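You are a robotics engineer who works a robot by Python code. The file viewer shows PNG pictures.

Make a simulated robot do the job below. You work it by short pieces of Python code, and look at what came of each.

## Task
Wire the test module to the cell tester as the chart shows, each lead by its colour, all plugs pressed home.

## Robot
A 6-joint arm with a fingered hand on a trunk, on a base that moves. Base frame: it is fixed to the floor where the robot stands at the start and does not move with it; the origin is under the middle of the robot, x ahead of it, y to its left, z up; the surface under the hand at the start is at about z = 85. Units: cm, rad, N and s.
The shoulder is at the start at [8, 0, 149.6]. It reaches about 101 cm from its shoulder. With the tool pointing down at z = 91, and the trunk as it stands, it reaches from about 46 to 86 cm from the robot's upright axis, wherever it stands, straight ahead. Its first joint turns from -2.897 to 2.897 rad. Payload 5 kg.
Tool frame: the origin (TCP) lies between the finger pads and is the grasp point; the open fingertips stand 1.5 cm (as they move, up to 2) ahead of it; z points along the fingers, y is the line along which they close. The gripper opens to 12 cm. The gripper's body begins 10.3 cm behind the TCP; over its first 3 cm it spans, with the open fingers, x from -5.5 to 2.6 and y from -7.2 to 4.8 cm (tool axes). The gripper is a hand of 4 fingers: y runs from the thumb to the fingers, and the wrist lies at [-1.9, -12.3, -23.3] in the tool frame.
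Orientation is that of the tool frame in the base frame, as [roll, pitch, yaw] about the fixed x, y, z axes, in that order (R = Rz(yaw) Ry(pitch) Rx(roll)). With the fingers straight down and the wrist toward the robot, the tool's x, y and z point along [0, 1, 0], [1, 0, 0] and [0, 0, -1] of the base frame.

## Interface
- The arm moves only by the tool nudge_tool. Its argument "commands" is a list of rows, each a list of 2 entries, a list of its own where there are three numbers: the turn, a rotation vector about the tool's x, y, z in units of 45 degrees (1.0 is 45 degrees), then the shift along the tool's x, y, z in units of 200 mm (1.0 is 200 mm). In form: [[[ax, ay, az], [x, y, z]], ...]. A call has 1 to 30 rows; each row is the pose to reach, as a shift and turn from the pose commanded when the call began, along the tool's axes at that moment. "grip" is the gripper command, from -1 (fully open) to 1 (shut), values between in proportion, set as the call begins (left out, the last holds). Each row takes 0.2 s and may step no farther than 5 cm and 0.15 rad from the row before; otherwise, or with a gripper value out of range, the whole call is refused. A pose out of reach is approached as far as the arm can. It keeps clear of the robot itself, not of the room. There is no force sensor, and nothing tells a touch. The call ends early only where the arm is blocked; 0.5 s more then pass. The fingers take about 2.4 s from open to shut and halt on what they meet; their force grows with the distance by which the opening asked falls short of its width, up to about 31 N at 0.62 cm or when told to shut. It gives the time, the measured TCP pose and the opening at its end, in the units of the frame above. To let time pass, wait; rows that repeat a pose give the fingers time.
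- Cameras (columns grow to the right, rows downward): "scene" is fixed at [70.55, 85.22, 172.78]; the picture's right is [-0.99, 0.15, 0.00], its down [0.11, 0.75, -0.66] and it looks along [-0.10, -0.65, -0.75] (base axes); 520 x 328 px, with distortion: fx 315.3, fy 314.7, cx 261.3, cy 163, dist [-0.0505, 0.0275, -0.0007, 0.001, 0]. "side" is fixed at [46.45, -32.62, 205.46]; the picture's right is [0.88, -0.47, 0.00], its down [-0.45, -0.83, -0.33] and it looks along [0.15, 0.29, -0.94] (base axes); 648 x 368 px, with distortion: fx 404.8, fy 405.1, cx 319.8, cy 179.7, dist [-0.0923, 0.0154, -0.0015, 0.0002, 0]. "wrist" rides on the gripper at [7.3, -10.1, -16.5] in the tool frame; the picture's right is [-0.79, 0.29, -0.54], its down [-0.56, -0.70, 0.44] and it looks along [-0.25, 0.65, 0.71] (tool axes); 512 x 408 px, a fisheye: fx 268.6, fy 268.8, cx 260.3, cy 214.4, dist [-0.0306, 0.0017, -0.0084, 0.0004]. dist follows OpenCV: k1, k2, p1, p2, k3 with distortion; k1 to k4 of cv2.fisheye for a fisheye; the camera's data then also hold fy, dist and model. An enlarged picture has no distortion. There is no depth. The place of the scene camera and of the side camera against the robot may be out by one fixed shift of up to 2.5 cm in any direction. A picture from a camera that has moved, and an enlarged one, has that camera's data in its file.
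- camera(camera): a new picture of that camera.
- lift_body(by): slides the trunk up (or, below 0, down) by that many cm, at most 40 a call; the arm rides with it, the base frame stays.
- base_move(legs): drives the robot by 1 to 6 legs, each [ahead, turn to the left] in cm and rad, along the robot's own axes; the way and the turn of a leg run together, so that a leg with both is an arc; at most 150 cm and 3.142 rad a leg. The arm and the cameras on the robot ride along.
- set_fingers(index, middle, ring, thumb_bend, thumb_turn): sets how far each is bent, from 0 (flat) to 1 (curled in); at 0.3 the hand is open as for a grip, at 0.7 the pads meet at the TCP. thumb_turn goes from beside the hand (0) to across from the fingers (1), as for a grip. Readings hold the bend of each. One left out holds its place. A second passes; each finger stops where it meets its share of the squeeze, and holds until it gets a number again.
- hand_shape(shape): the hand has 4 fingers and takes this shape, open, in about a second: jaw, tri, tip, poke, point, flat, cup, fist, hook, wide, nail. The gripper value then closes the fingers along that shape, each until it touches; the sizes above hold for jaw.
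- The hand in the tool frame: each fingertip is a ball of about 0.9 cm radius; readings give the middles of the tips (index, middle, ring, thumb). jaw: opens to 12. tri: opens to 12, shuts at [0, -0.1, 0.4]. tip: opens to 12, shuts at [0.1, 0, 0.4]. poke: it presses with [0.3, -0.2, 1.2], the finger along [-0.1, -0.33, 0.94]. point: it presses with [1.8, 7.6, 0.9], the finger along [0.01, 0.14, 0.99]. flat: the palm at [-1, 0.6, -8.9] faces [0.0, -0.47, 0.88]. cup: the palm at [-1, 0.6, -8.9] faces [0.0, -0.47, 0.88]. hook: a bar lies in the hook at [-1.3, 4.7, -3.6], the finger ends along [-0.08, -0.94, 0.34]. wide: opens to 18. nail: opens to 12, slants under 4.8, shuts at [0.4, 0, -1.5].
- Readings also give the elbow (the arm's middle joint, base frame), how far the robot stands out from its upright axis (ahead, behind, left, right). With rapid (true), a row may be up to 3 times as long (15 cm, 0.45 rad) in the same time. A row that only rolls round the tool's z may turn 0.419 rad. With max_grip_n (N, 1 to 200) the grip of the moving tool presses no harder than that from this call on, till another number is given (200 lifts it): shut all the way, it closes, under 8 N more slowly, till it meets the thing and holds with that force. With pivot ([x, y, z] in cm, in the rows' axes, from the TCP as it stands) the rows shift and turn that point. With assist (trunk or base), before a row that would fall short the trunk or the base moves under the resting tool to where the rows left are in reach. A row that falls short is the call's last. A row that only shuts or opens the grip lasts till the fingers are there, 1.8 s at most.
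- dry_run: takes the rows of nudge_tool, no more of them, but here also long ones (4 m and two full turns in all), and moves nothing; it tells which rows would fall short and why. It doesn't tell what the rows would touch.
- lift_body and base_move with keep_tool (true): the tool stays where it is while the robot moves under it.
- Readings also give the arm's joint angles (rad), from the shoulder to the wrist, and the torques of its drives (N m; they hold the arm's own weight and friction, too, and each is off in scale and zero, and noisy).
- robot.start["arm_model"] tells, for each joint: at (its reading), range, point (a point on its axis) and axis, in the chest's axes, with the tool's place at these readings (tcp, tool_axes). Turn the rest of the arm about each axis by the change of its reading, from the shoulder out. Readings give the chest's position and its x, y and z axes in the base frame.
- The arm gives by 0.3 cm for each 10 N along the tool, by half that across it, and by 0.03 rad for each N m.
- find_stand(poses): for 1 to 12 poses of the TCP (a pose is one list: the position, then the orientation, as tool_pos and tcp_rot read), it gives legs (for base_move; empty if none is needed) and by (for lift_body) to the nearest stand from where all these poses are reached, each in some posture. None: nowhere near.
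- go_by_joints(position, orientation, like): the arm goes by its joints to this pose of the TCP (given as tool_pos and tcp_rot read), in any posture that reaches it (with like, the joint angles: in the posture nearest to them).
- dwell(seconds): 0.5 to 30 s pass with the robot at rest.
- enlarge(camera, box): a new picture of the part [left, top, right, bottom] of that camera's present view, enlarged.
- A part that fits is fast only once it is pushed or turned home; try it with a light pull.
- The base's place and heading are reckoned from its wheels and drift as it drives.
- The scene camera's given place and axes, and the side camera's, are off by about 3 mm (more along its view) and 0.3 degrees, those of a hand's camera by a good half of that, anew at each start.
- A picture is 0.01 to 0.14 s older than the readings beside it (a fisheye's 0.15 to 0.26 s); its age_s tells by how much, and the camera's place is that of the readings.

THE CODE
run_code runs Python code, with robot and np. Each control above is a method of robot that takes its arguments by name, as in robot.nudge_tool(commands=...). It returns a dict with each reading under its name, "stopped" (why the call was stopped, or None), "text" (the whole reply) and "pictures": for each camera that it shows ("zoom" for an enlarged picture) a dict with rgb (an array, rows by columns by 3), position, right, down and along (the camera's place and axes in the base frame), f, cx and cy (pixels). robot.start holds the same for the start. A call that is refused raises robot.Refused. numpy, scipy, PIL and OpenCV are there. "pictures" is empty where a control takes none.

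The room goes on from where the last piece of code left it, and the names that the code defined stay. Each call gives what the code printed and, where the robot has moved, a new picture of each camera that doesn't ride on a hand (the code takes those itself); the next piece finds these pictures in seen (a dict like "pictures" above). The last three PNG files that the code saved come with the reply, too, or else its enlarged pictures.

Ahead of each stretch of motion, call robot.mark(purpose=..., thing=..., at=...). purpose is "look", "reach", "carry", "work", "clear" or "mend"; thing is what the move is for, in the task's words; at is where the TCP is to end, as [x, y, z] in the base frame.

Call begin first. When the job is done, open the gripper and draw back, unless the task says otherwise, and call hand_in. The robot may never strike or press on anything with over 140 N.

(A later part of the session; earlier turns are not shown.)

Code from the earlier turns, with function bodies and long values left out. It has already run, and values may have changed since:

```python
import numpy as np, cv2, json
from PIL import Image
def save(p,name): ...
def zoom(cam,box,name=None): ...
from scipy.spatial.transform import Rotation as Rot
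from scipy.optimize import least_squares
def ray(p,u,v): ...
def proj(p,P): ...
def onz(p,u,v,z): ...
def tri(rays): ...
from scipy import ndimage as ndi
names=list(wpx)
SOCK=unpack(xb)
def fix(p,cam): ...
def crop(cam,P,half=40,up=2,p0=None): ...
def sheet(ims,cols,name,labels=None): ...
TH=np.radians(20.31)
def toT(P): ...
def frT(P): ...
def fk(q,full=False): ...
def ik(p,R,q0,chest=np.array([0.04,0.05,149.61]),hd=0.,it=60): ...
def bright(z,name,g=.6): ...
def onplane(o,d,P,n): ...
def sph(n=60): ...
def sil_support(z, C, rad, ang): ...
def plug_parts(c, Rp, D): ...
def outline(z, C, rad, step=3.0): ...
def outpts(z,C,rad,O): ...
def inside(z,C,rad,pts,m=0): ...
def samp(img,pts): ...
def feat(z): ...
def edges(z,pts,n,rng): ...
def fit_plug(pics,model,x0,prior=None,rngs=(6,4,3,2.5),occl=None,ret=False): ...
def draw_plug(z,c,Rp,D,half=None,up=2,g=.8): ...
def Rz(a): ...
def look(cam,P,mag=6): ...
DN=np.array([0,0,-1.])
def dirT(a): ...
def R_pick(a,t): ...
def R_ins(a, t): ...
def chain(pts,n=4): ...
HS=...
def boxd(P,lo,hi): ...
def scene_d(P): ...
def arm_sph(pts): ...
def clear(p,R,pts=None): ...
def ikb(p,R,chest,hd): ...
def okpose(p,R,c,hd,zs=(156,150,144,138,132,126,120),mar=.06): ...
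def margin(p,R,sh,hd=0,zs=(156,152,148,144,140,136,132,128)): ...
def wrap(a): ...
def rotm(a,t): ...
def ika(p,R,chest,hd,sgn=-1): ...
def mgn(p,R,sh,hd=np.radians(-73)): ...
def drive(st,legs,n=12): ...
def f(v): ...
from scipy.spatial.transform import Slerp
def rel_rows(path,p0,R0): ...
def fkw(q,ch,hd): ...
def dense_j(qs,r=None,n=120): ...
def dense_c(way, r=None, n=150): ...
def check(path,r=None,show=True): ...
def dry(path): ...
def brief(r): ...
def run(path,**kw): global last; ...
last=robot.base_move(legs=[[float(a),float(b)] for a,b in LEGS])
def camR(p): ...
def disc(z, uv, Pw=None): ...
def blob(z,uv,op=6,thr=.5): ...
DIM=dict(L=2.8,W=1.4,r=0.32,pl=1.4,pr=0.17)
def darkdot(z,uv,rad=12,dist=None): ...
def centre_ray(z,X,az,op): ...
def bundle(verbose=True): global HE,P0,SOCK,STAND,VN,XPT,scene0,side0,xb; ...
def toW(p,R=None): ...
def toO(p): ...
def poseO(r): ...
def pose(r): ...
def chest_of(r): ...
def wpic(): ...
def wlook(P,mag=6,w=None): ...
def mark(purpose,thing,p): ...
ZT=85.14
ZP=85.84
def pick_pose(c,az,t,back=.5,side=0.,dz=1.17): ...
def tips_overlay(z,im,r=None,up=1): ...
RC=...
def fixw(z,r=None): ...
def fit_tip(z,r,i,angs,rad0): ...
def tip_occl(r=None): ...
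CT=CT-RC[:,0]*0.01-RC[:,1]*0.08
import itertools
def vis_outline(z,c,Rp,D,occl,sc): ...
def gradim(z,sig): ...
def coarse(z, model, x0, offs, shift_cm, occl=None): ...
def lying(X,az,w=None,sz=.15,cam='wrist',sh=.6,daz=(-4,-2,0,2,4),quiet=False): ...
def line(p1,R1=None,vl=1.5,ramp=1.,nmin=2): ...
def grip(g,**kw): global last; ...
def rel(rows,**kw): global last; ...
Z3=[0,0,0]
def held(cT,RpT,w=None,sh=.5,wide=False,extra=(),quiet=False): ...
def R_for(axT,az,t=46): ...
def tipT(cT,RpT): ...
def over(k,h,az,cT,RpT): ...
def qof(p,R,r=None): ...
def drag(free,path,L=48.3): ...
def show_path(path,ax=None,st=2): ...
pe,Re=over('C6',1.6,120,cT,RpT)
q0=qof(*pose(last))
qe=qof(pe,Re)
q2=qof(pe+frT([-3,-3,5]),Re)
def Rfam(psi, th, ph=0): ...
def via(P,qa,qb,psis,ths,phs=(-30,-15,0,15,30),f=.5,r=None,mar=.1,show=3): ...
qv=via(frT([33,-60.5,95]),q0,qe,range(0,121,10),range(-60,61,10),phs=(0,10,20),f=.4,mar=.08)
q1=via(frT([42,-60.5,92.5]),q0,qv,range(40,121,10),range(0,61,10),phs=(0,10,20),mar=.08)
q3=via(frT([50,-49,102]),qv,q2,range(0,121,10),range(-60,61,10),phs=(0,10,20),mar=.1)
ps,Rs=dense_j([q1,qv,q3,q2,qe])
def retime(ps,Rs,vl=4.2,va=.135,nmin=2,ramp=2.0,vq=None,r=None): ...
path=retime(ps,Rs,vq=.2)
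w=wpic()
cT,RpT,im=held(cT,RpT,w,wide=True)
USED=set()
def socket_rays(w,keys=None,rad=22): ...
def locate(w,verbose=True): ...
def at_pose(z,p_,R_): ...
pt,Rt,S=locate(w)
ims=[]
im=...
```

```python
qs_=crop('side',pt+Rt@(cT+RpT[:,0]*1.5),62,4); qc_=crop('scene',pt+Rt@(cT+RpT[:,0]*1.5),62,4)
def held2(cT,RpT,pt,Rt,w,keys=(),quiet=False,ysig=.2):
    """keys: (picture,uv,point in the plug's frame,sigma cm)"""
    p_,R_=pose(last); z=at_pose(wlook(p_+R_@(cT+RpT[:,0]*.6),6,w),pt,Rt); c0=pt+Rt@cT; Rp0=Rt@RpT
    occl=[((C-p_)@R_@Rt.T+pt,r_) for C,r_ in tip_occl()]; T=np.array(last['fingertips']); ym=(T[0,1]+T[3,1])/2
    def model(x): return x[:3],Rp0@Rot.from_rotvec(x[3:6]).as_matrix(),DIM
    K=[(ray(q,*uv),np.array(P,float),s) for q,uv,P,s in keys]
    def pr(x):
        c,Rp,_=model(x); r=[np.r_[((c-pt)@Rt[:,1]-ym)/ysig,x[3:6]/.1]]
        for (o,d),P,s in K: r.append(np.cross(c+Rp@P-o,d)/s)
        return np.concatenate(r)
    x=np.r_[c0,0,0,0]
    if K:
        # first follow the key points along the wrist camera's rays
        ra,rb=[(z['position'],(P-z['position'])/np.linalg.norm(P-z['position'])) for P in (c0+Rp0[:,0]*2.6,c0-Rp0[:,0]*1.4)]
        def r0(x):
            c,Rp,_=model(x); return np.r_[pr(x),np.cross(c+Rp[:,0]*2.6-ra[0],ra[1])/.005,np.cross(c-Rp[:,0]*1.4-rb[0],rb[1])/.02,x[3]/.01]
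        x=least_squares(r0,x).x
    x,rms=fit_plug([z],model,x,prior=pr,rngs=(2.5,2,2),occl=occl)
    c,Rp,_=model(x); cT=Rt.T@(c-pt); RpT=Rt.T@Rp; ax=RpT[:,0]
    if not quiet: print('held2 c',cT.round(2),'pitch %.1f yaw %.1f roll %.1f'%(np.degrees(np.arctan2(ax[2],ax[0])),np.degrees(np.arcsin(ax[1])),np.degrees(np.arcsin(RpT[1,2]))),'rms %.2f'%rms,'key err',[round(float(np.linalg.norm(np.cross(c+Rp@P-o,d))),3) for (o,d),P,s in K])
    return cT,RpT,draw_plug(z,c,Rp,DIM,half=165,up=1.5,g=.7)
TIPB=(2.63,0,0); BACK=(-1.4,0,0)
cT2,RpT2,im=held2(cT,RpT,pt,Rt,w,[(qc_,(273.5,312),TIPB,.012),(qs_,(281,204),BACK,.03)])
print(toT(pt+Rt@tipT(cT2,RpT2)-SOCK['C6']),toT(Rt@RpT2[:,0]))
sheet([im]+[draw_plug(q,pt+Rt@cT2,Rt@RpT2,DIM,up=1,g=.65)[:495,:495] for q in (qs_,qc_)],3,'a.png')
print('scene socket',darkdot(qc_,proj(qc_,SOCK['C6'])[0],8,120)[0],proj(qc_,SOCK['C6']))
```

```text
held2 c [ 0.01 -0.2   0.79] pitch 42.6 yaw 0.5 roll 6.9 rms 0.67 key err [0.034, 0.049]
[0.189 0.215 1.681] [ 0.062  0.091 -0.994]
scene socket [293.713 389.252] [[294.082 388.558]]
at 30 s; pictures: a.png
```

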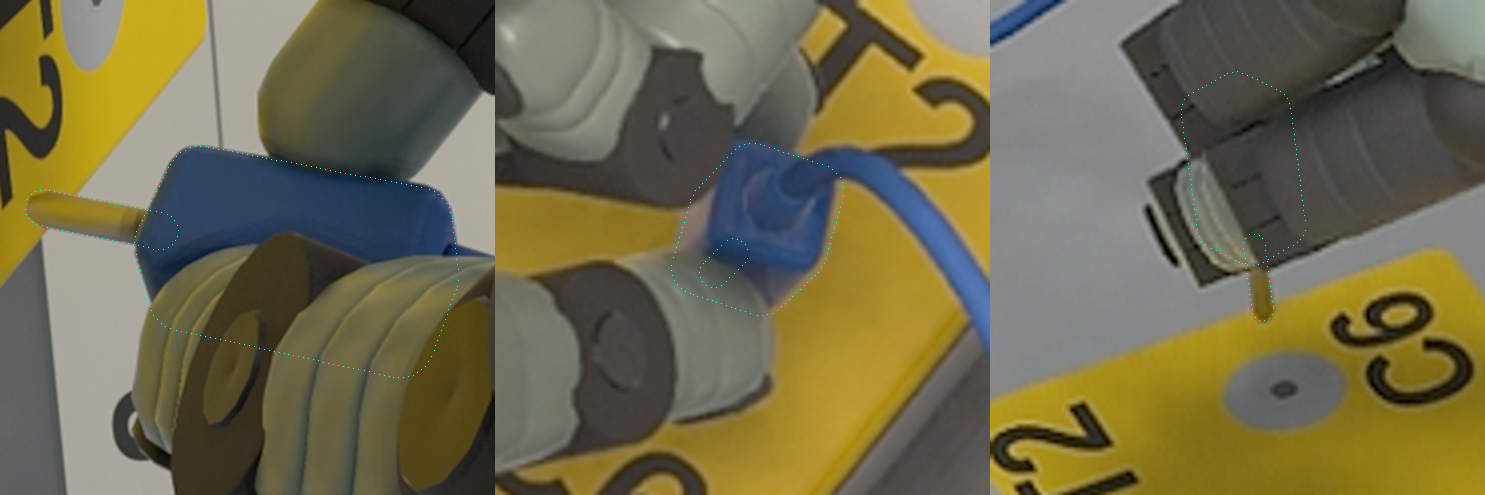

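```python
cT,RpT=cT2,RpT2
def upright(Rt,RpT):
    a=Rt@RpT[:,0]; v=np.cross(a,DN); s=np.linalg.norm(v); return Rot.from_rotvec(v/max(s,1e-9)*np.arctan2(s,a@DN)).as_matrix()@Rt
def move_true(pt,Rt,p1,R1,vl=.7,va=.06,**kw):
    global last
    path=retime([pt,p1],[Rt,R1],vl=vl,va=va,ramp=1.)
    last=robot.nudge_tool(commands=rel_rows(path,pt,Rt),**kw); brief(last); print('  tq',last['joint torques'])
R1=upright(Rt,RpT); p1=SOCK['C6']+[0,0,.3]-R1@tipT(cT,RpT)
move_true(pt,Rt,p1,R1)
def survey(k,name='a.png',refit=True):
    global w,pt,Rt,cT,RpT,qs_,qc_
    w=wpic(); pt,Rt,S=locate(w)
    if refit:
        # the depth along the wrist camera's rays is kept from before
        cT,RpT,_=refit_held(cT,RpT,pt,Rt,w)
    tip=pt+Rt@tipT(cT,RpT); print('tip - socket (T)',toT(tip-SOCK[k]).round(2),'axis',toT(Rt@RpT[:,0]).round(3))
    p_,R_=pose(last); z=at_pose(wlook(p_+R_@(cT+RpT[:,0]*1.6),6,w),pt,Rt); ims=[]
    qs_=crop('side',pt+Rt@cT,55,4); qc_=crop('scene',tip,37,6)
    for q,half,up in ((z,0,1),(qs_,0,1),(qc_,0,1)):
        im=draw_plug(q,pt+Rt@cT,Rt@RpT,DIM,up=1,g=.65)
        u=proj(q,SOCK[k])[0]; cv2.circle(im,(int(round(u[0])),int(round(u[1]))),1,(255,0,0),-1)
        ims.append(im[36:476,36:476] if q is z else im[:440,:440])
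    sheet(ims,3,name)
def refit_held(cT,RpT,pt,Rt,w,sh=.3):
    p_,R_=pose(last); z=at_pose(wlook(p_+R_@(cT+RpT[:,0]*.6),6,w),pt,Rt); c0=pt+Rt@cT; Rp0=Rt@RpT
    occl=[((C-p_)@R_@Rt.T+pt,r_) for C,r_ in tip_occl()]; v=c0-z['position']; v/=np.linalg.norm(v); n=np.cross(v,Rp0[:,0]); n/=np.linalg.norm(n)
    def model(x): return x[:3],Rot.from_rotvec(x[3]*v+x[4]*n+x[5]*Rp0[:,0]).as_matrix()@Rp0,DIM
    s,x,d=coarse(z,model,np.r_[c0,0,0,0],[np.r_[0,0,0,a,0,0] for a in np.radians(np.arange(-6,7,2))],sh,occl)
    x[:3]+=d[0]*z['right']+d[1]*z['down']
    x,rms=fit_plug([z],model,x,prior=lambda x:np.r_[(x[:3]-c0)@v/.01,x[4]/.004,x[5]/.03],rngs=(2.5,2,2),occl=occl)
    c,Rp,_=model(x); c1=Rt.T@(c-pt); R1=Rt.T@Rp; ax=R1[:,0]
    print('refit c',c1.round(2),'moved',(c1-cT).round(2),'pitch %.1f yaw %.1f'%(np.degrees(np.arctan2(ax[2],ax[0])),np.degrees(np.arcsin(ax[1]))),'rms %.2f score %.2f'%(rms,s))
    return c1,R1,None
survey('C6')
```

```text
t 31.5 T [ 67.86 -38.08  98.15] gap 1.13 tips [0.18, 1.36, 0.6] [0.3, -1.43, 0.35] q [-1.899, 0.424, 0.0, 1.14, -0.962, -1.248, 0.29] stopped None
  tq [-0.46, 21.16, -0.71, 10.83, -1.38, 0.37, 0.17]
locate dT [ 0.08 -0.14  0.32] [ 0.005 -0.001  0.   ] {'C1': 0.002, 'C2': 0.034, 'C3': 0.011, 'C4': 0.005, 'C5': 0.004, 'T2': 0.015, '4': 0.081, '5': 0.051, '6': 0.004, '7': 0.004, '8': 0.007, '9': 0.007}
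refit c [-0.   -0.2   0.78] moved [-0.01  0.   -0.01] pitch 42.7 yaw 0.4 rms 0.51 score 0.93
tip - socket (T) [0.02 0.04 0.36] axis [ 0.004  0.005 -1.   ]
at 32 s; pictures: scene, side, a.png
```

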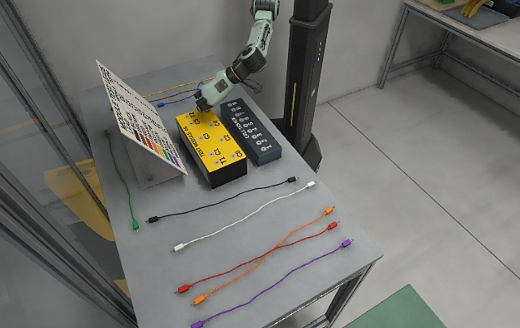

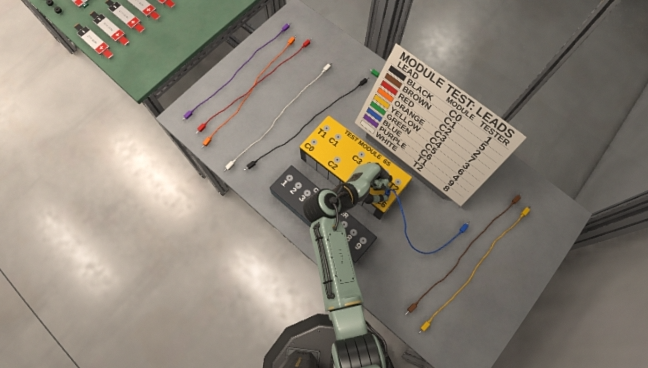

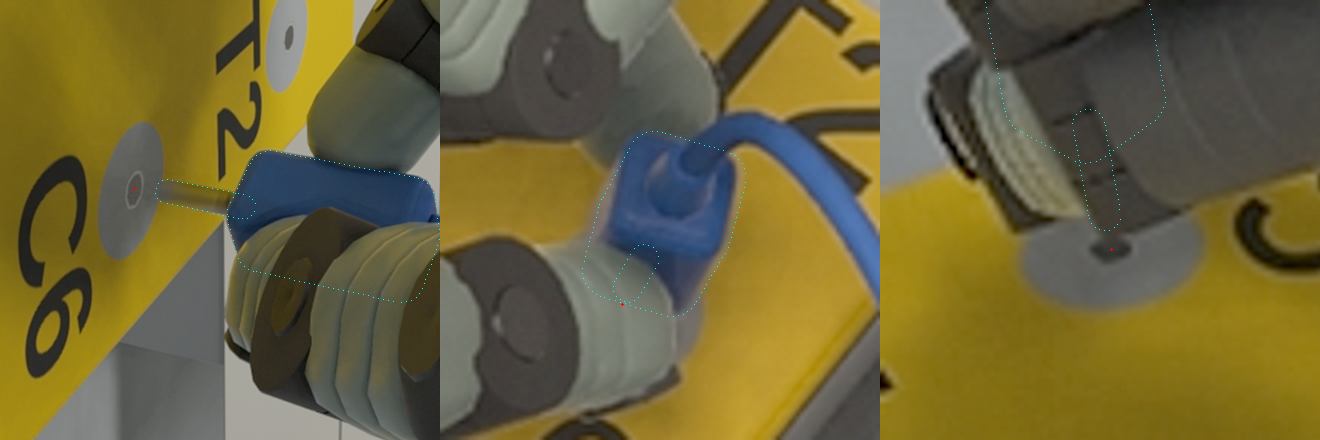

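```python
mark('work','blue plug into C6',SOCK['C6']+[0,0,1.7])
def push(k,depth,lat=True,step=.3,**kw):
    tip=pt+Rt@tipT(cT,RpT); e=SOCK[k]-tip; dz=e[2]-depth; n=max(2,int(np.ceil(abs(dz)/step)))
    l=np.r_[e[:2],0] if lat else np.zeros(3)
    return rel([(Z3,Rt.T@(l+[0,0,dz*(i+1)/n*(0.5 if i==0 else 1)])) for i in range(n)],**kw)
push('C6',.65); USED.add('C6'); survey('C6')
```

```text
t 32.8 T [ 67.84 -38.19  97.57] gap 1.19 tips [0.15, 1.35, 0.4] [0.18, -1.46, 0.3] q [-1.899, 0.429, 0.0, 1.107, -0.97, -1.232, 0.316] stopped None
  tq [0.6, 18.9, -0.66, 9.41, -0.71, 0.18, 0.21]
locate dT [ 0.13 -0.01  0.  ] [-0.004  0.001  0.   ] {'C1': 0.001, 'C2': 0.01, 'C3': 0.005, 'C4': 0.017, 'C5': 0.005, 'T2': 0.002, '4': 0.035, '5': 0.077, '6': 0.023, '7': 0.035, '8': 0.059, '9': 0.045}
refit c [-0.06 -0.18  0.74] moved [-0.06  0.02 -0.04] pitch 43.1 yaw -0.6 rms 0.71 score 0.84
tip - socket (T) [ 0.03 -0.01 -0.46] axis [-0.011 -0.018 -1.   ]
at 33 s; pictures: scene, side, a.png
```

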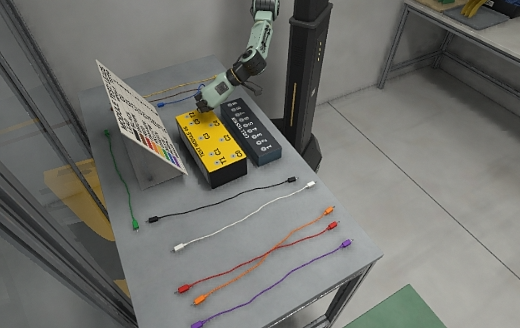

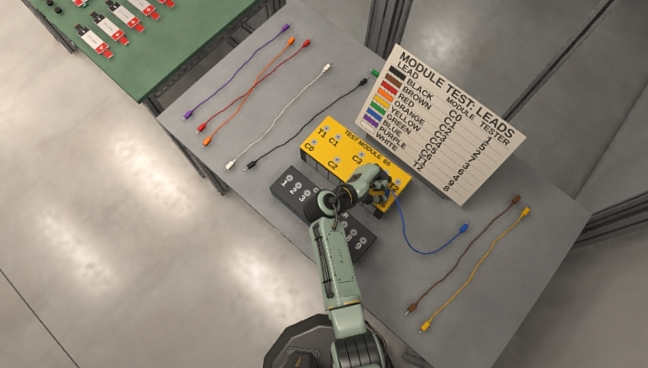

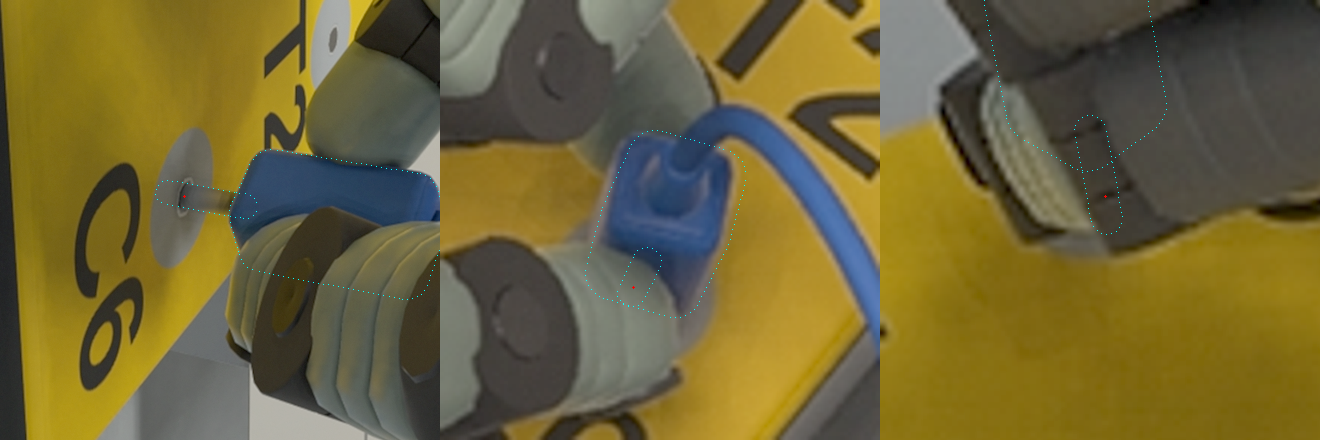

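```python
def down(d,step=.3,**kw):
    n=max(2,int(np.ceil(abs(d)/step))); return rel([(Z3,Rt.T@np.array([0,0,-d*(i+1)/n])) for i in range(n)],**kw)
down(1.15); survey('C6')
```

```text
t 33.9 T [ 67.83 -37.99  96.86] gap 1.18 tips [0.15, 1.35, 0.4] [-0.07, -1.38, 0.24] q [-1.901, 0.438, 0.0, 1.07, -0.984, -1.215, 0.346] stopped None
  tq [0.0, 14.33, -0.76, 5.04, 1.27, 0.44, 0.6]
locate dT [ 0.12 -0.1   0.1 ] [-0.001  0.001 -0.   ] {'C1': 0.034, 'C2': 0.018, 'C3': 0.008, 'C4': 0.031, 'C5': 0.008, '4': 0.04, '5': 0.015, '6': 0.064, '7': 0.017, '8': 0.003, '9': 0.011}
refit c [-0.27 -0.15  0.64] moved [-0.21  0.02 -0.1 ] pitch 44.8 yaw -3.5 rms 0.55 score 0.72
tip - socket (T) [ 0.01 -0.07 -0.85] axis [-0.032 -0.065 -0.997]
at 34 s; pictures: scene, side, a.png
```

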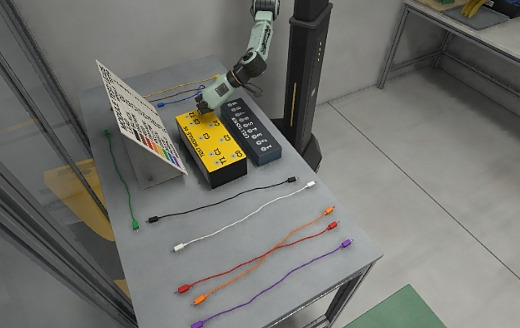

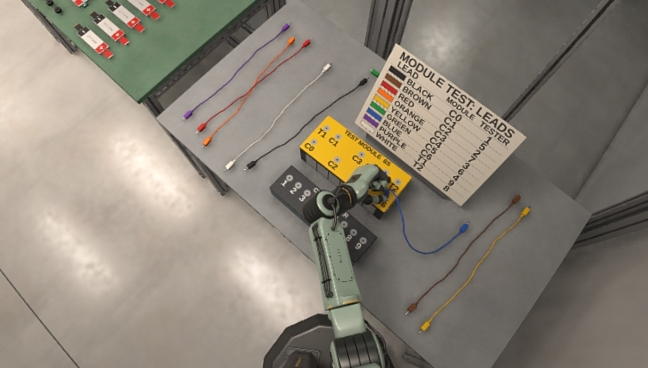

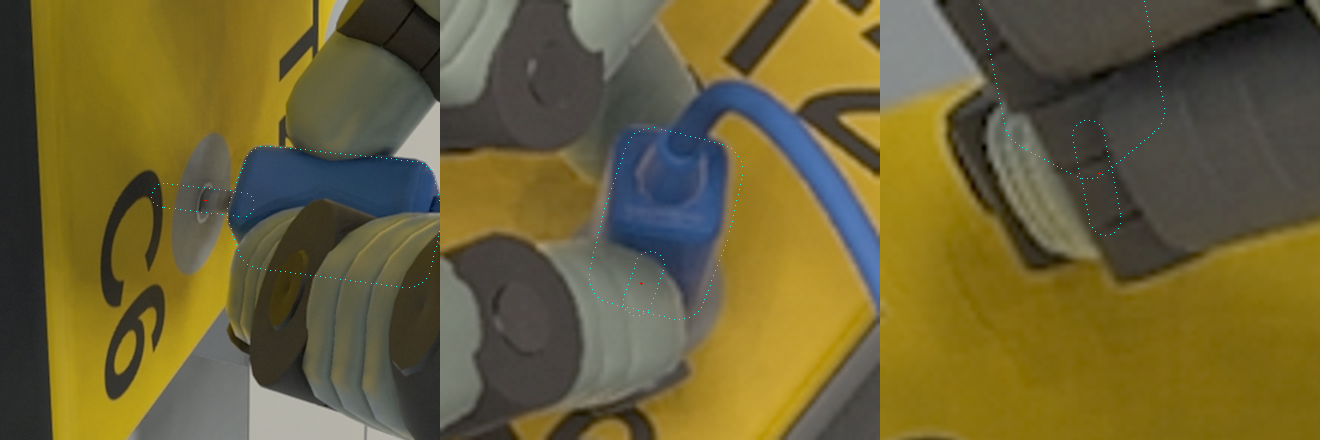

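```python
def shiftW(vs,**kw): return rel([(Z3,Rt.T@frT(v)) for v in vs],**kw)
shiftW([(-.08,-.18,0),(-.12,-.28,-.15),(-.14,-.32,-.35),(-.15,-.34,-.55)],grip=1,max_grip_n=24); survey('C6')
```

```text
t 35.1 T [ 67.84 -38.13  96.41] gap 1.07 tips [0.32, 1.29, 0.4] [0.13, -1.46, 0.29] q [-1.901, 0.428, 0.0, 1.068, -0.99, -1.206, 0.356] stopped None
  tq [0.43, 11.22, -0.54, 4.35, 1.65, -0.46, 0.44]
locate dT [ 0.04 -0.15  0.03] [-0.001  0.002 -0.001] {'C1': 0.365, 'C2': 0.013, 'C3': 0.01, 'C4': 0.014, 'C5': 0.006, '4': 0.02, '5': 0.039, '6': 0.037, '7': 0.021, '8': 0.046, '9': 0.014}
refit c [-0.16  0.1   0.54] moved [ 0.11  0.25 -0.1 ] pitch 49.6 yaw -11.2 rms 0.84 score 0.70
tip - socket (T) [-0.13 -0.39 -1.32] axis [-0.107 -0.202 -0.974]
at 35 s; pictures: scene, side, a.png
```

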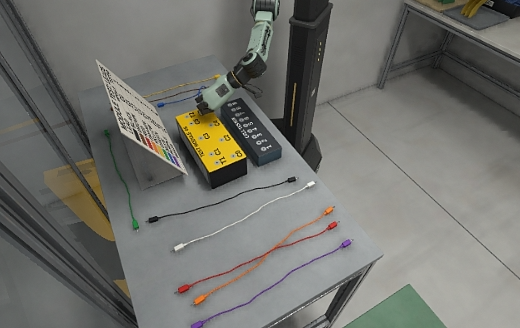

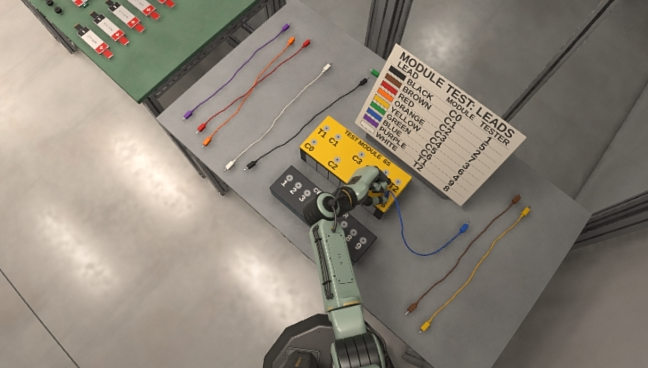

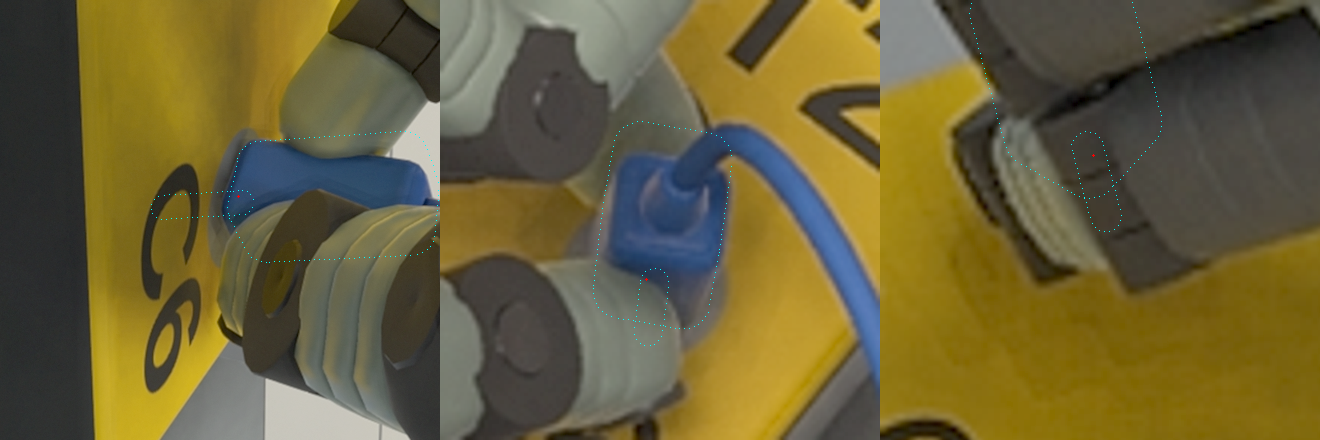

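```python
def seat_pose(k,gap,yaw):
    return SOCK[k]+[0,0,1.4+gap],np.c_[DN,Rz(yaw)[:,0],np.cross(DN,Rz(yaw)[:,0])]
def seat(k,name='a.png',yaw=None,up=3,half=130,relocate=True):
    global w,pt,Rt
    if relocate: w=wpic(); pt,Rt,S=locate(w,False)
    p_,R_=pose(last); P=SOCK[k]+[0,0,1.2]; z=at_pose(wlook(p_+R_@Rt.T@(P-pt),6,w),pt,Rt)
    if yaw is None: yaw=np.arctan2(Rt[1,1],Rt[0,1])
    occl=[((C-p_)@R_@Rt.T+pt,r_) for C,r_ in tip_occl()]
    D=dict(DIM); D['pl']=D['pr']+.01
    def model(x):
        c,Rp=seat_pose(k,x[0],x[1]); return c+[x[2],x[3],0],Rp,D
    best=None
    for g in np.arange(-.1,.9,.1):
        for dy in (-.15,0,.15):
            s,x,d=coarse(z,model,[g,yaw+dy,0,0],[np.zeros(4)],.05,occl)
            if best is None or s>best[0]: best=(s,x)
    x,rms=fit_plug([z],model,best[1],prior=lambda x:np.r_[x[2:]/.012,(x[1]-yaw)/.15],rngs=(2.5,2,2),occl=occl)
    print('seat',k,'gap %.2f'%x[0],'yaw %.0f'%np.degrees(x[1]-TH),'off',x[2:].round(2),'rms %.2f score %.2f'%(rms,best[0]))
    im=draw_plug(z,*model(x),half=half,up=up,g=.6)
    if name: Image.fromarray(im).save(name)
    return x
seat('C6');
```

```text
seat C6 gap -0.02 yaw 31 off [0.   0.02] rms 0.52 score 1.00
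at 35 s; pictures: a.png
```

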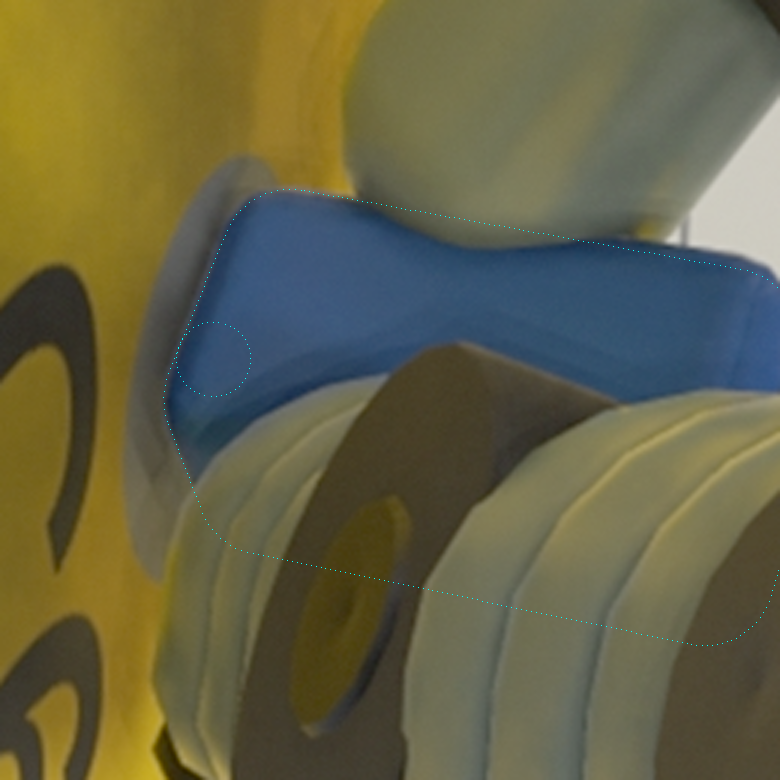

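```python
mark('work','light pull on the blue plug in C6',SOCK['C6']+[0,0,2])
shiftW([(.06,.14,.35),(.13,.3,.75),(.15,.34,1.1)],grip=1,max_grip_n=10)
x=seat('C6',up=2); print(toT(pt))
```

```text
t 36.5 T [ 67.84 -38.29  96.64] gap 1.04 tips [0.17, 1.38, 0.56] [0.41, -1.49, 0.34] q [-1.899, 0.429, 0.0, 1.084, -0.976, -1.218, 0.333] stopped None
  tq [-0.21, 22.7, -0.69, 10.91, -1.71, 0.37, 0.23]
code27:15: RuntimeWarning: invalid value encountered in scalar divide
  return np.array([u+(w*xx).sum()/w.sum(),v+(w*yy).sum()/w.sum()]),w.sum()
seat C6 gap -0.01 yaw 27 off [-0. -0.] rms 0.30 score 1.00
[ 67.985 -38.369  96.625]
at 36 s; pictures: scene, side, a.png
```

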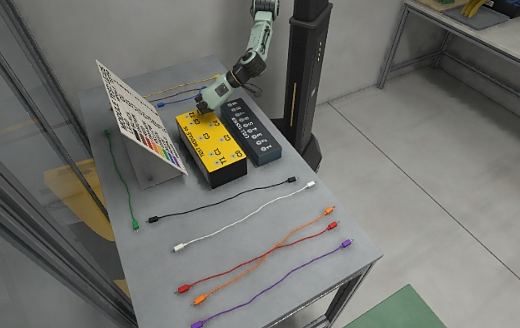

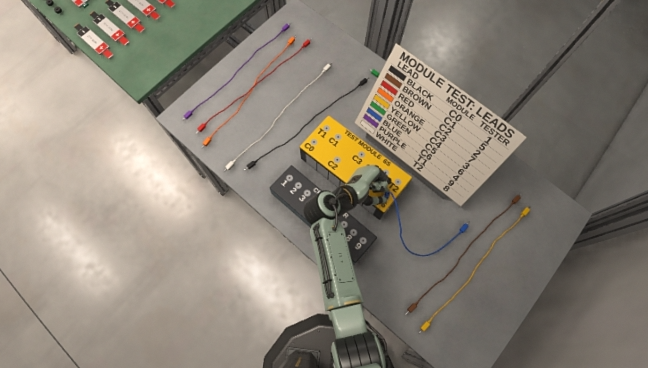

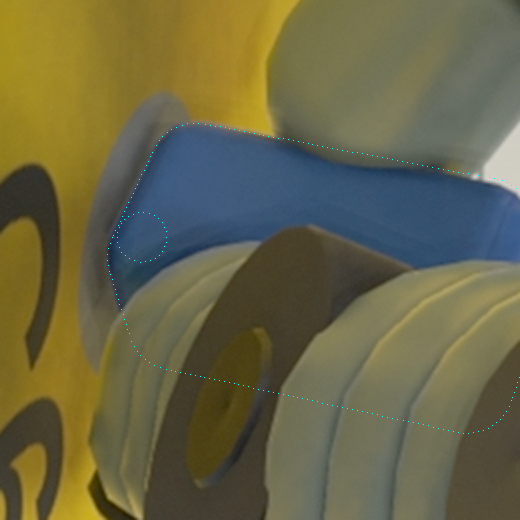

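```python
def release(k,back=7.,up=3.,g=.52):
    global last
    p_,R_=pose(last); d=-R_[:,2]*back+[0,0,up]; mark('clear','plug in '+k,p_+d)
    rows=[(Z3,R_.T@np.array([0,0,-.1]))]*3+[(Z3,R_.T@(d*f)) for f in (.06,.2,.42,.68,.9,1)]
    rel(rows,grip=g,max_grip_n=8)
release('C6')
zoom('side',[360,150,500,290],'a.png'); zoom('scene',[140,70,250,135],'b.png'); w=wpic(); save(w,'c.png')
```

```text
t 39.8 T [ 65.25 -33.77 104.54] gap 2.77 tips [0.15, 2.21, 0.54] [-0.08, -2.51, 0.36] q [-1.983, 0.478, 0.0, 1.232, -0.949, -1.4, 0.215] stopped None
  tq [0.77, 22.6, -0.66, 10.32, -1.35, 0.4, 0.18]
at 40 s; pictures: scene, side, a.png, b.png, c.png
```

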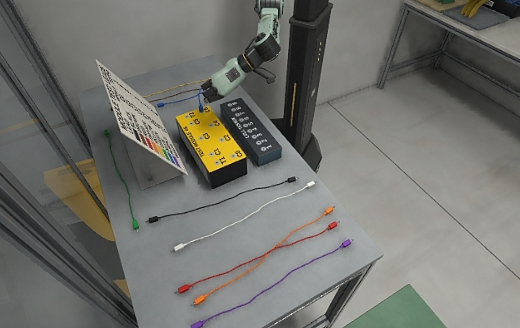

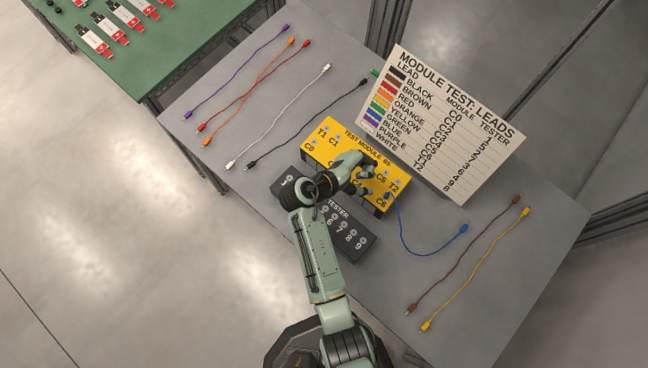

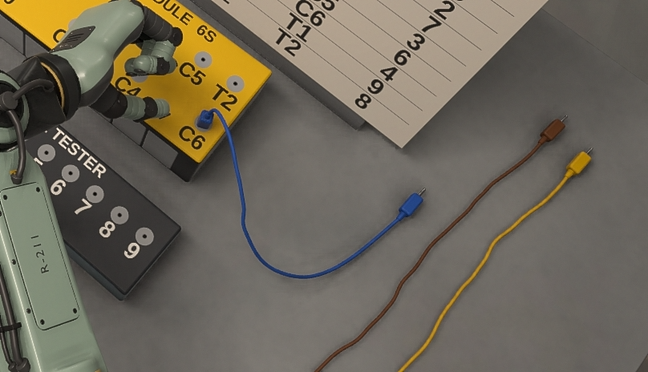

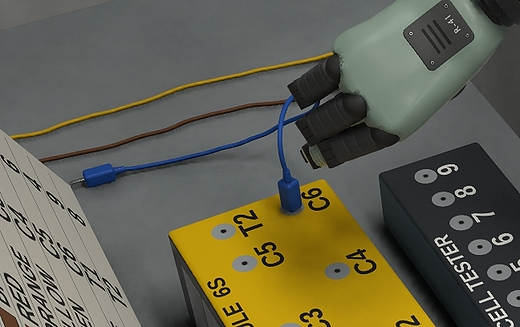

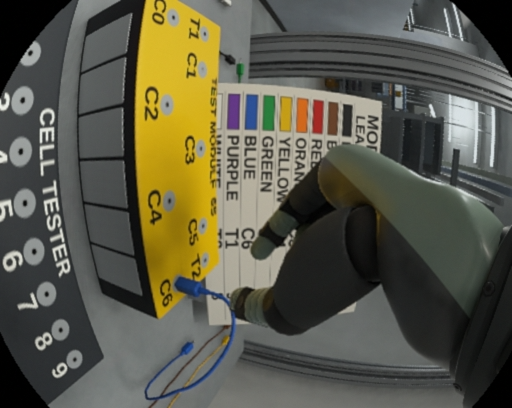

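```python
za=fix(zoom('side',[360,150,500,290]),'side'); zb_=fix(zoom('scene',[140,70,250,135]),'scene')
def epi(z1,pts1,z2,pts2):
    # depth of each point of a polyline in z1 from where its ray crosses the polyline in z2
    L=np.array(chain(pts2,20)); R2=[ray(z2,*u) for u in L]; o2=R2[0][0]; D2=np.array([d for o,d in R2]); out=[]
    for u in pts1:
        o,d=ray(z1,*u); n=np.cross(d,D2); e=(n@(o2-o))/np.linalg.norm(n,axis=1); c=np.where(np.diff(np.sign(e))!=0)[0]
        if len(c)==0: c=[np.abs(e).argmin()]
        out.append([toT(tri([(o,d),R2[i]])[0]).round(1).tolist() for i in c])
    return out
for o in epi(za,[(218,113),(228,135),(238,170),(243,205),(245,230),(260,258),(285,275),(320,273),(360,250),(395,220)],w,[(205,290),(215,293),(230,305),(234,325),(228,350),(212,372),(190,388),(165,398),(148,396),(148,383),(165,365),(183,352)]): print(o)
X=onz(za,411,205,ZP); print(toT(X))
a=lying(X,0,cam='side',daz=range(-20,21,4),sz=.02); b=lying(X,0,cam='scene',daz=range(-20,21,4),sz=.02); sheet([a[2],b[2]],2,'a.png')
```

```text
[[67.8, -39.8, 101.0]]
[[66.3, -42.1, 101.8]]
[[64.3, -45.1, 101.0]]
[[62.4, -47.7, 99.0], [63.7, -47.8, 94.5]]
[[61.1, -49.6, 96.8], [62.1, -49.7, 93.2]]
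[[60.9, -52.8, 92.9], [61.0, -52.8, 92.3]]
[[62.0, -56.1, 90.4]]
[[64.4, -58.8, 90.9], [65.5, -59.2, 87.1]]
[[68.9, -60.4, 92.5], [71.2, -61.3, 85.5]]
[[73.7, -61.2, 93.5], [76.7, -62.3, 85.7]]
[ 79.326 -62.608  85.84 ]
lying T [ 79.29 -62.57  85.84] az -6.4 rms 0.75 score 0.85
lying T [ 79.29 -62.57  85.84] az -4.7 rms 0.65 score 0.85
at 40 s; pictures: a.png
```

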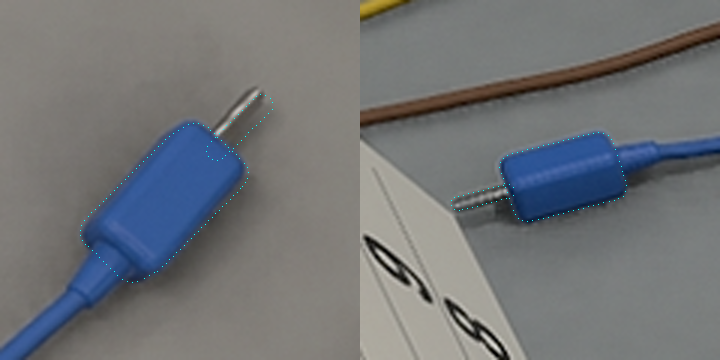

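```python
def lying6(X,az,cams=('side','scene'),w=None,rolls=(-40,-20,0,20),daz=range(-8,9,4),sh=.5,name='a.png',pit=(0,)):
    pics=[wlook(X+dirT(az)*.5,6,w) if c=='wrist' else look(c,X) for c in cams]
    def model(x): return x[:3],Rot.from_euler('ZYX',x[3:6]).as_matrix(),DIM
    def low(x):
        c,Rp,D=model(x); B,r=plug_parts(c,Rp,D)[0]; return B[:,2].min()-r
    res_=[]
    for ro,pi_ in itertools.product(np.radians(rolls),np.radians(pit)):
        x0=np.r_[X,TH+np.radians(az),pi_,ro]; x0[2]+=ZT-low(x0); z=pics[0]; x0[:3]=onz(z,*proj(z,X)[0],x0[2])
        s,x,d=coarse(z,model,x0,[np.r_[0,0,0,np.radians(a),0,0] for a in daz],sh,tip_occl() if cams[0]=='wrist' else None)
        x[:3]=onz(z,*proj(z,x[:3]+d[0]*z['right']+d[1]*z['down'])[0],x[2])
        x,rms=fit_plug(pics,model,x,prior=lambda x:np.r_[(low(x)-ZT)/.1,x[4]/.15],rngs=(3,3,2.5,2),occl=tip_occl() if 'wrist' in cams else None)
        sc=np.mean([coarse(z,model,x,[np.zeros(6)],.001,tip_occl() if c=='wrist' else None)[0] for z,c in zip(pics,cams)])
        res_.append((rms-sc,rms,sc,x))
    res_.sort(key=lambda t:t[0])
    for _,rms,sc,x in res_[:3]: print('  T',toT(x[:3]).round(2),'az %.1f pitch %.1f roll %.1f rms %.2f sc %.2f'%(np.degrees(x[3]-TH),np.degrees(x[4]),np.degrees(x[5]),rms,sc))
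    x=res_[0][3]
    if name: sheet([draw_plug(z,*model(x),half=150,up=1.2) if c=='wrist' else draw_plug(z,*model(x),half=60,up=3) for z,c in zip(pics,cams)],3,name)
    return x
x=lying6(a[0],-2)
```

```text
T [ 79.28 -62.56  85.85] az -4.0 pitch -0.0 roll -4.3 rms 0.58 sc 0.83
  T [ 79.29 -62.57  85.84] az -6.5 pitch 1.1 roll -8.4 rms 0.67 sc 0.85
  T [ 79.29 -62.57  85.84] az -6.6 pitch 1.1 roll -8.7 rms 0.68 sc 0.85
at 40 s; pictures: a.png
```

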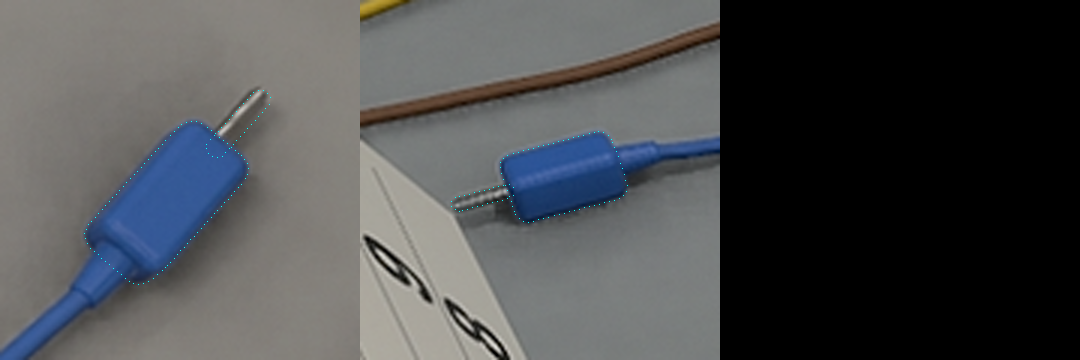

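```python
CORDS={'blue':frT(np.array(chain([(68.05,-38.85,95.5),(68.05,-38.85,98.8),(67.8,-39.8,101),(66.3,-42.1,101.8),(64.3,-45.1,101),(62.4,-47.7,99),(61.1,-49.6,96.8),(61,-52.8,92.6),(62,-56.1,89.5),(65.5,-59.2,87.1)],3)))}
def cord_clear(path,r=None):
    ch,hd=chest_of(r or last); o={}
    for k,C in CORDS.items():
        ds=[]
        for p,R in path:
            A=np.vstack([np.c_[HS[:,:3]@R.T+p,HS[:,3]],arm_sph(ika(p,R,ch,hd)[2])])
            ds.append((np.linalg.norm(A[:,None,:3]-C[None],axis=2)-A[:,3:]).min())
        o[k]=np.round(ds,0).astype(int).tolist()
    for k in o:
        if min(o[k])<4: print('  cord',k,o[k])
def plan_j(qs,vq=.2,r=None,ax=None,show=False,**kw):
    path=retime(*dense_j(qs,r),vq=vq,r=r,**kw); check(path,r); cord_clear(path,r)
    if show: show_path(path,ax,3)
    return path
def pick_pose(c,az,t,back=.95,side=0.,dz=.45):
    R=R_pick(az,t); return c+[0,0,dz]-dirT(az)*back+R[:,1]*side,R
Cp,AZ,TT=frT([79.29,-62.57,ZP]),-3,47
Pk,Rk=pick_pose(Cp,AZ,TT); pre=Pk-Rk[:,2]*2.2+[0,0,1.0]
q0=qof(*pose(last)); qe=qof(pre,Rk); q2=qof(pre-Rk[:,2]*3+[0,0,5],Rk); print(q0.round(2),qe.round(2))
qv=via(frT([68,-48,109]),q0,q2,range(-90,31,10),range(-40,51,10),phs=(-15,0,15))
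path=plan_j([qv,q2,qe],show=True); dry(path)
```

```text
[-1.98  0.48  0.    1.23 -0.95 -1.4   0.22] [-1.5   0.37  0.    0.85 -1.06 -1.23  2.85]
  via 7.1 psi -50 th 10 ph -15 m 0.23 [-1.77  0.36  0.    1.6  -0.95 -1.78  1.46]
  via 7.1 psi -50 th 0 ph -15 m 0.15 [-1.76  0.44  0.    1.48 -0.96 -1.86  1.34]
  via 7.2 psi -40 th 0 ph -15 m 0.26 [-1.75  0.37  0.    1.6  -0.92 -1.75  1.2 ]
rows 24 joint margin 0.16 at 23 max dq 0.19 {'table': 3.2, 'mod': 7.7, 'tes': 8.5, 'chart': 5.8, 'arm': 8.0} q end [-1.5   0.37  0.    0.85 -1.06 -1.23  2.85]
  cord blue [6, 6, 6, 6, 6, 6, 6, 6, 6, 6, 6, 6, 7, 7, 8, 8, 9, 10, 10, 8, 6, 3, 1, 1]
   [ 65.3 -34.1 104.8]  z [ 0.35 -0.63 -0.69]
   [ 65.3 -37.1 107. ]  z [ 0.23 -0.55 -0.8 ]
   [ 65.5 -40.3 108.7]  z [ 0.17 -0.4  -0.9 ]
   [ 66.2 -43.6 109.4]  z [ 0.18 -0.24 -0.95]
   [ 67.7 -47.4 109.1]  z [ 0.28 -0.11 -0.96]
   [ 70.4 -52.3 107. ]  z [ 0.44 -0.04 -0.9 ]
   [ 73.6 -58.7 101.6]  z [ 0.64 -0.03 -0.77]
   [ 75.8 -62.8  91.6]  z [ 0.74 -0.04 -0.67]
   [ 76.7 -62.4  88.8]  z [ 0.73 -0.04 -0.68]
every row is in reach
fingertips at the last pose, as now bent (base frame): [[93.1, -35.2, 88.4], [87.3, -34.1, 91.6], [85.0, -34.4, 90.7], [91.5, -30.6, 88.4]]
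at 40 s; pictures: scene, side
```

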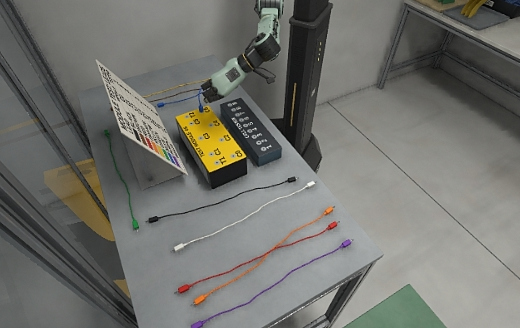

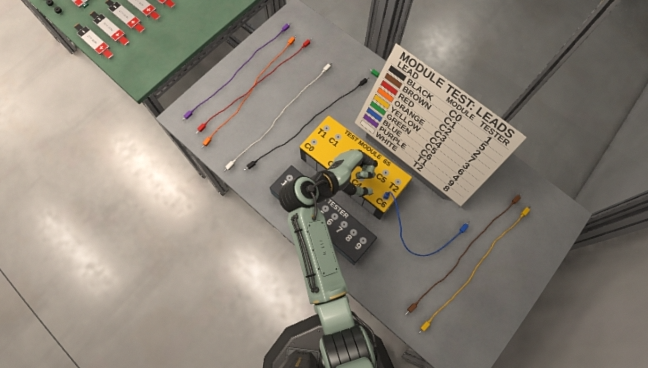

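```python
mark('reach','free plug of the blue lead',Pk)
run(path)
def prepick(Cp,AZ,daz=(-4,-2,0,2,4),sh=.6):
    global w
    w=wpic(); c,az,im=lying(Cp,AZ,w,sz=.1,daz=daz,sh=sh); z=wlook(Cp,2.5,w)
    sheet([im,cv2.resize(z['rgb'],(360,360))],2,'a.png'); return c,az
Cp,AZ=prepick(Cp,AZ)
```

```text
t 44.9 T [ 76.77 -62.39  88.69] gap 2.77 tips [0.15, 2.21, 0.54] [-0.08, -2.51, 0.36] q [-1.503, 0.367, 0.0, 0.846, -1.065, -1.232, 2.852] stopped None
  err [ 0.03  0.05 -0.09] [ 0.005 -0.002 -0.   ]
lying T [ 79.35 -62.31  85.67] az -2.5 rms 0.38 score 0.83
at 45 s; pictures: scene, side, a.png
```

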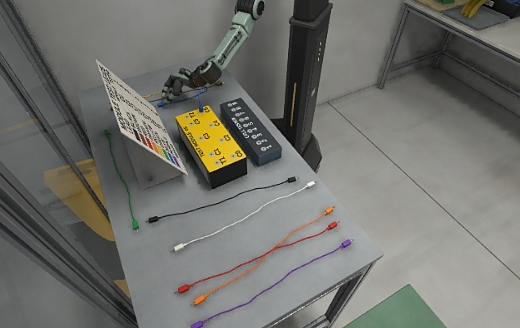

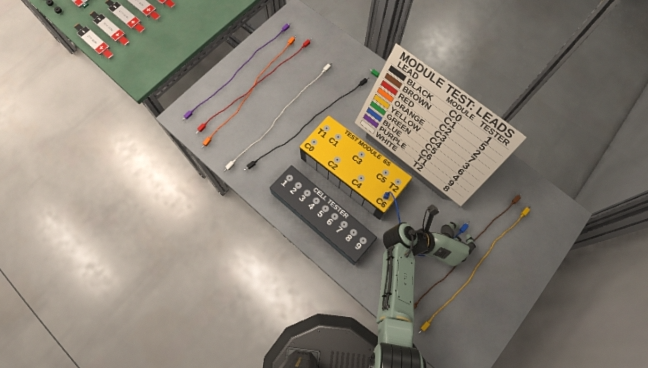

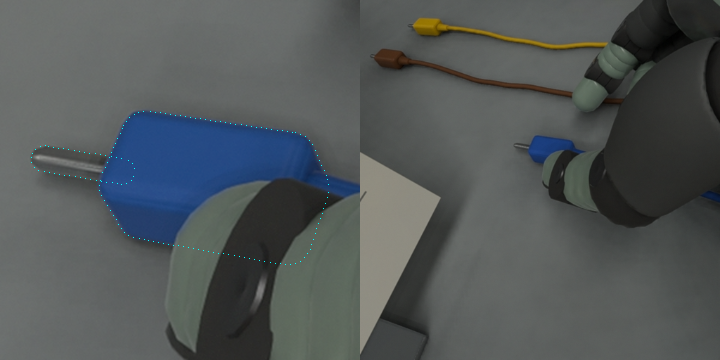

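```python
def take(Cp,AZ,TT,side=.12,dz=.45,back=.95):
    global cT,RpT,w
    Pk,Rk=pick_pose(Cp,AZ,TT,side=side,dz=dz,back=back); p_,R_=pose(last)
    mid=Pk+(p_-Pk)*.3; mid[2]+=.15
    path=retime(*dense_c([(mid,Rk),(Pk,Rk)]),vl=1.2,ramp=1.2); run(path)
    grip(1,max_grip_n=8)
    p_,R_=pose(last); cT=R_.T@(Cp-Pk); RpT=R_.T@Rz(TH+np.radians(AZ))
    w=wpic(); cT,RpT,im=held(cT,RpT,w)
    q=crop('side',p_,64,4); sheet([im,(255*(q['rgb'][:510,:510]/255.)**.7).astype(np.uint8)],2,'a.png')
take(Cp,AZ,TT)
```

```text
t 46.2 T [ 78.31 -62.28  86.3 ] gap 2.77 tips [0.15, 2.21, 0.54] [0.21, -2.31, 0.41] q [-1.487, 0.485, 0.0, 0.562, -1.133, -1.138, 2.995] stopped None
  err [-0.08  0.12  0.18] [ 0.002 -0.004  0.003]
t 46.9 T [ 78.32 -62.26  86.29] gap 1.1 tips [0.19, 1.56, 0.56] [0.27, -1.81, 0.47] q [-1.487, 0.485, 0.0, 0.562, -1.131, -1.138, 2.995] stopped None
held c [0.32 0.01 1.11] pitch 46.2 yaw 0.6 roll -1.5 rms 0.34 score 0.76
at 47 s; pictures: scene, side, a.png
```

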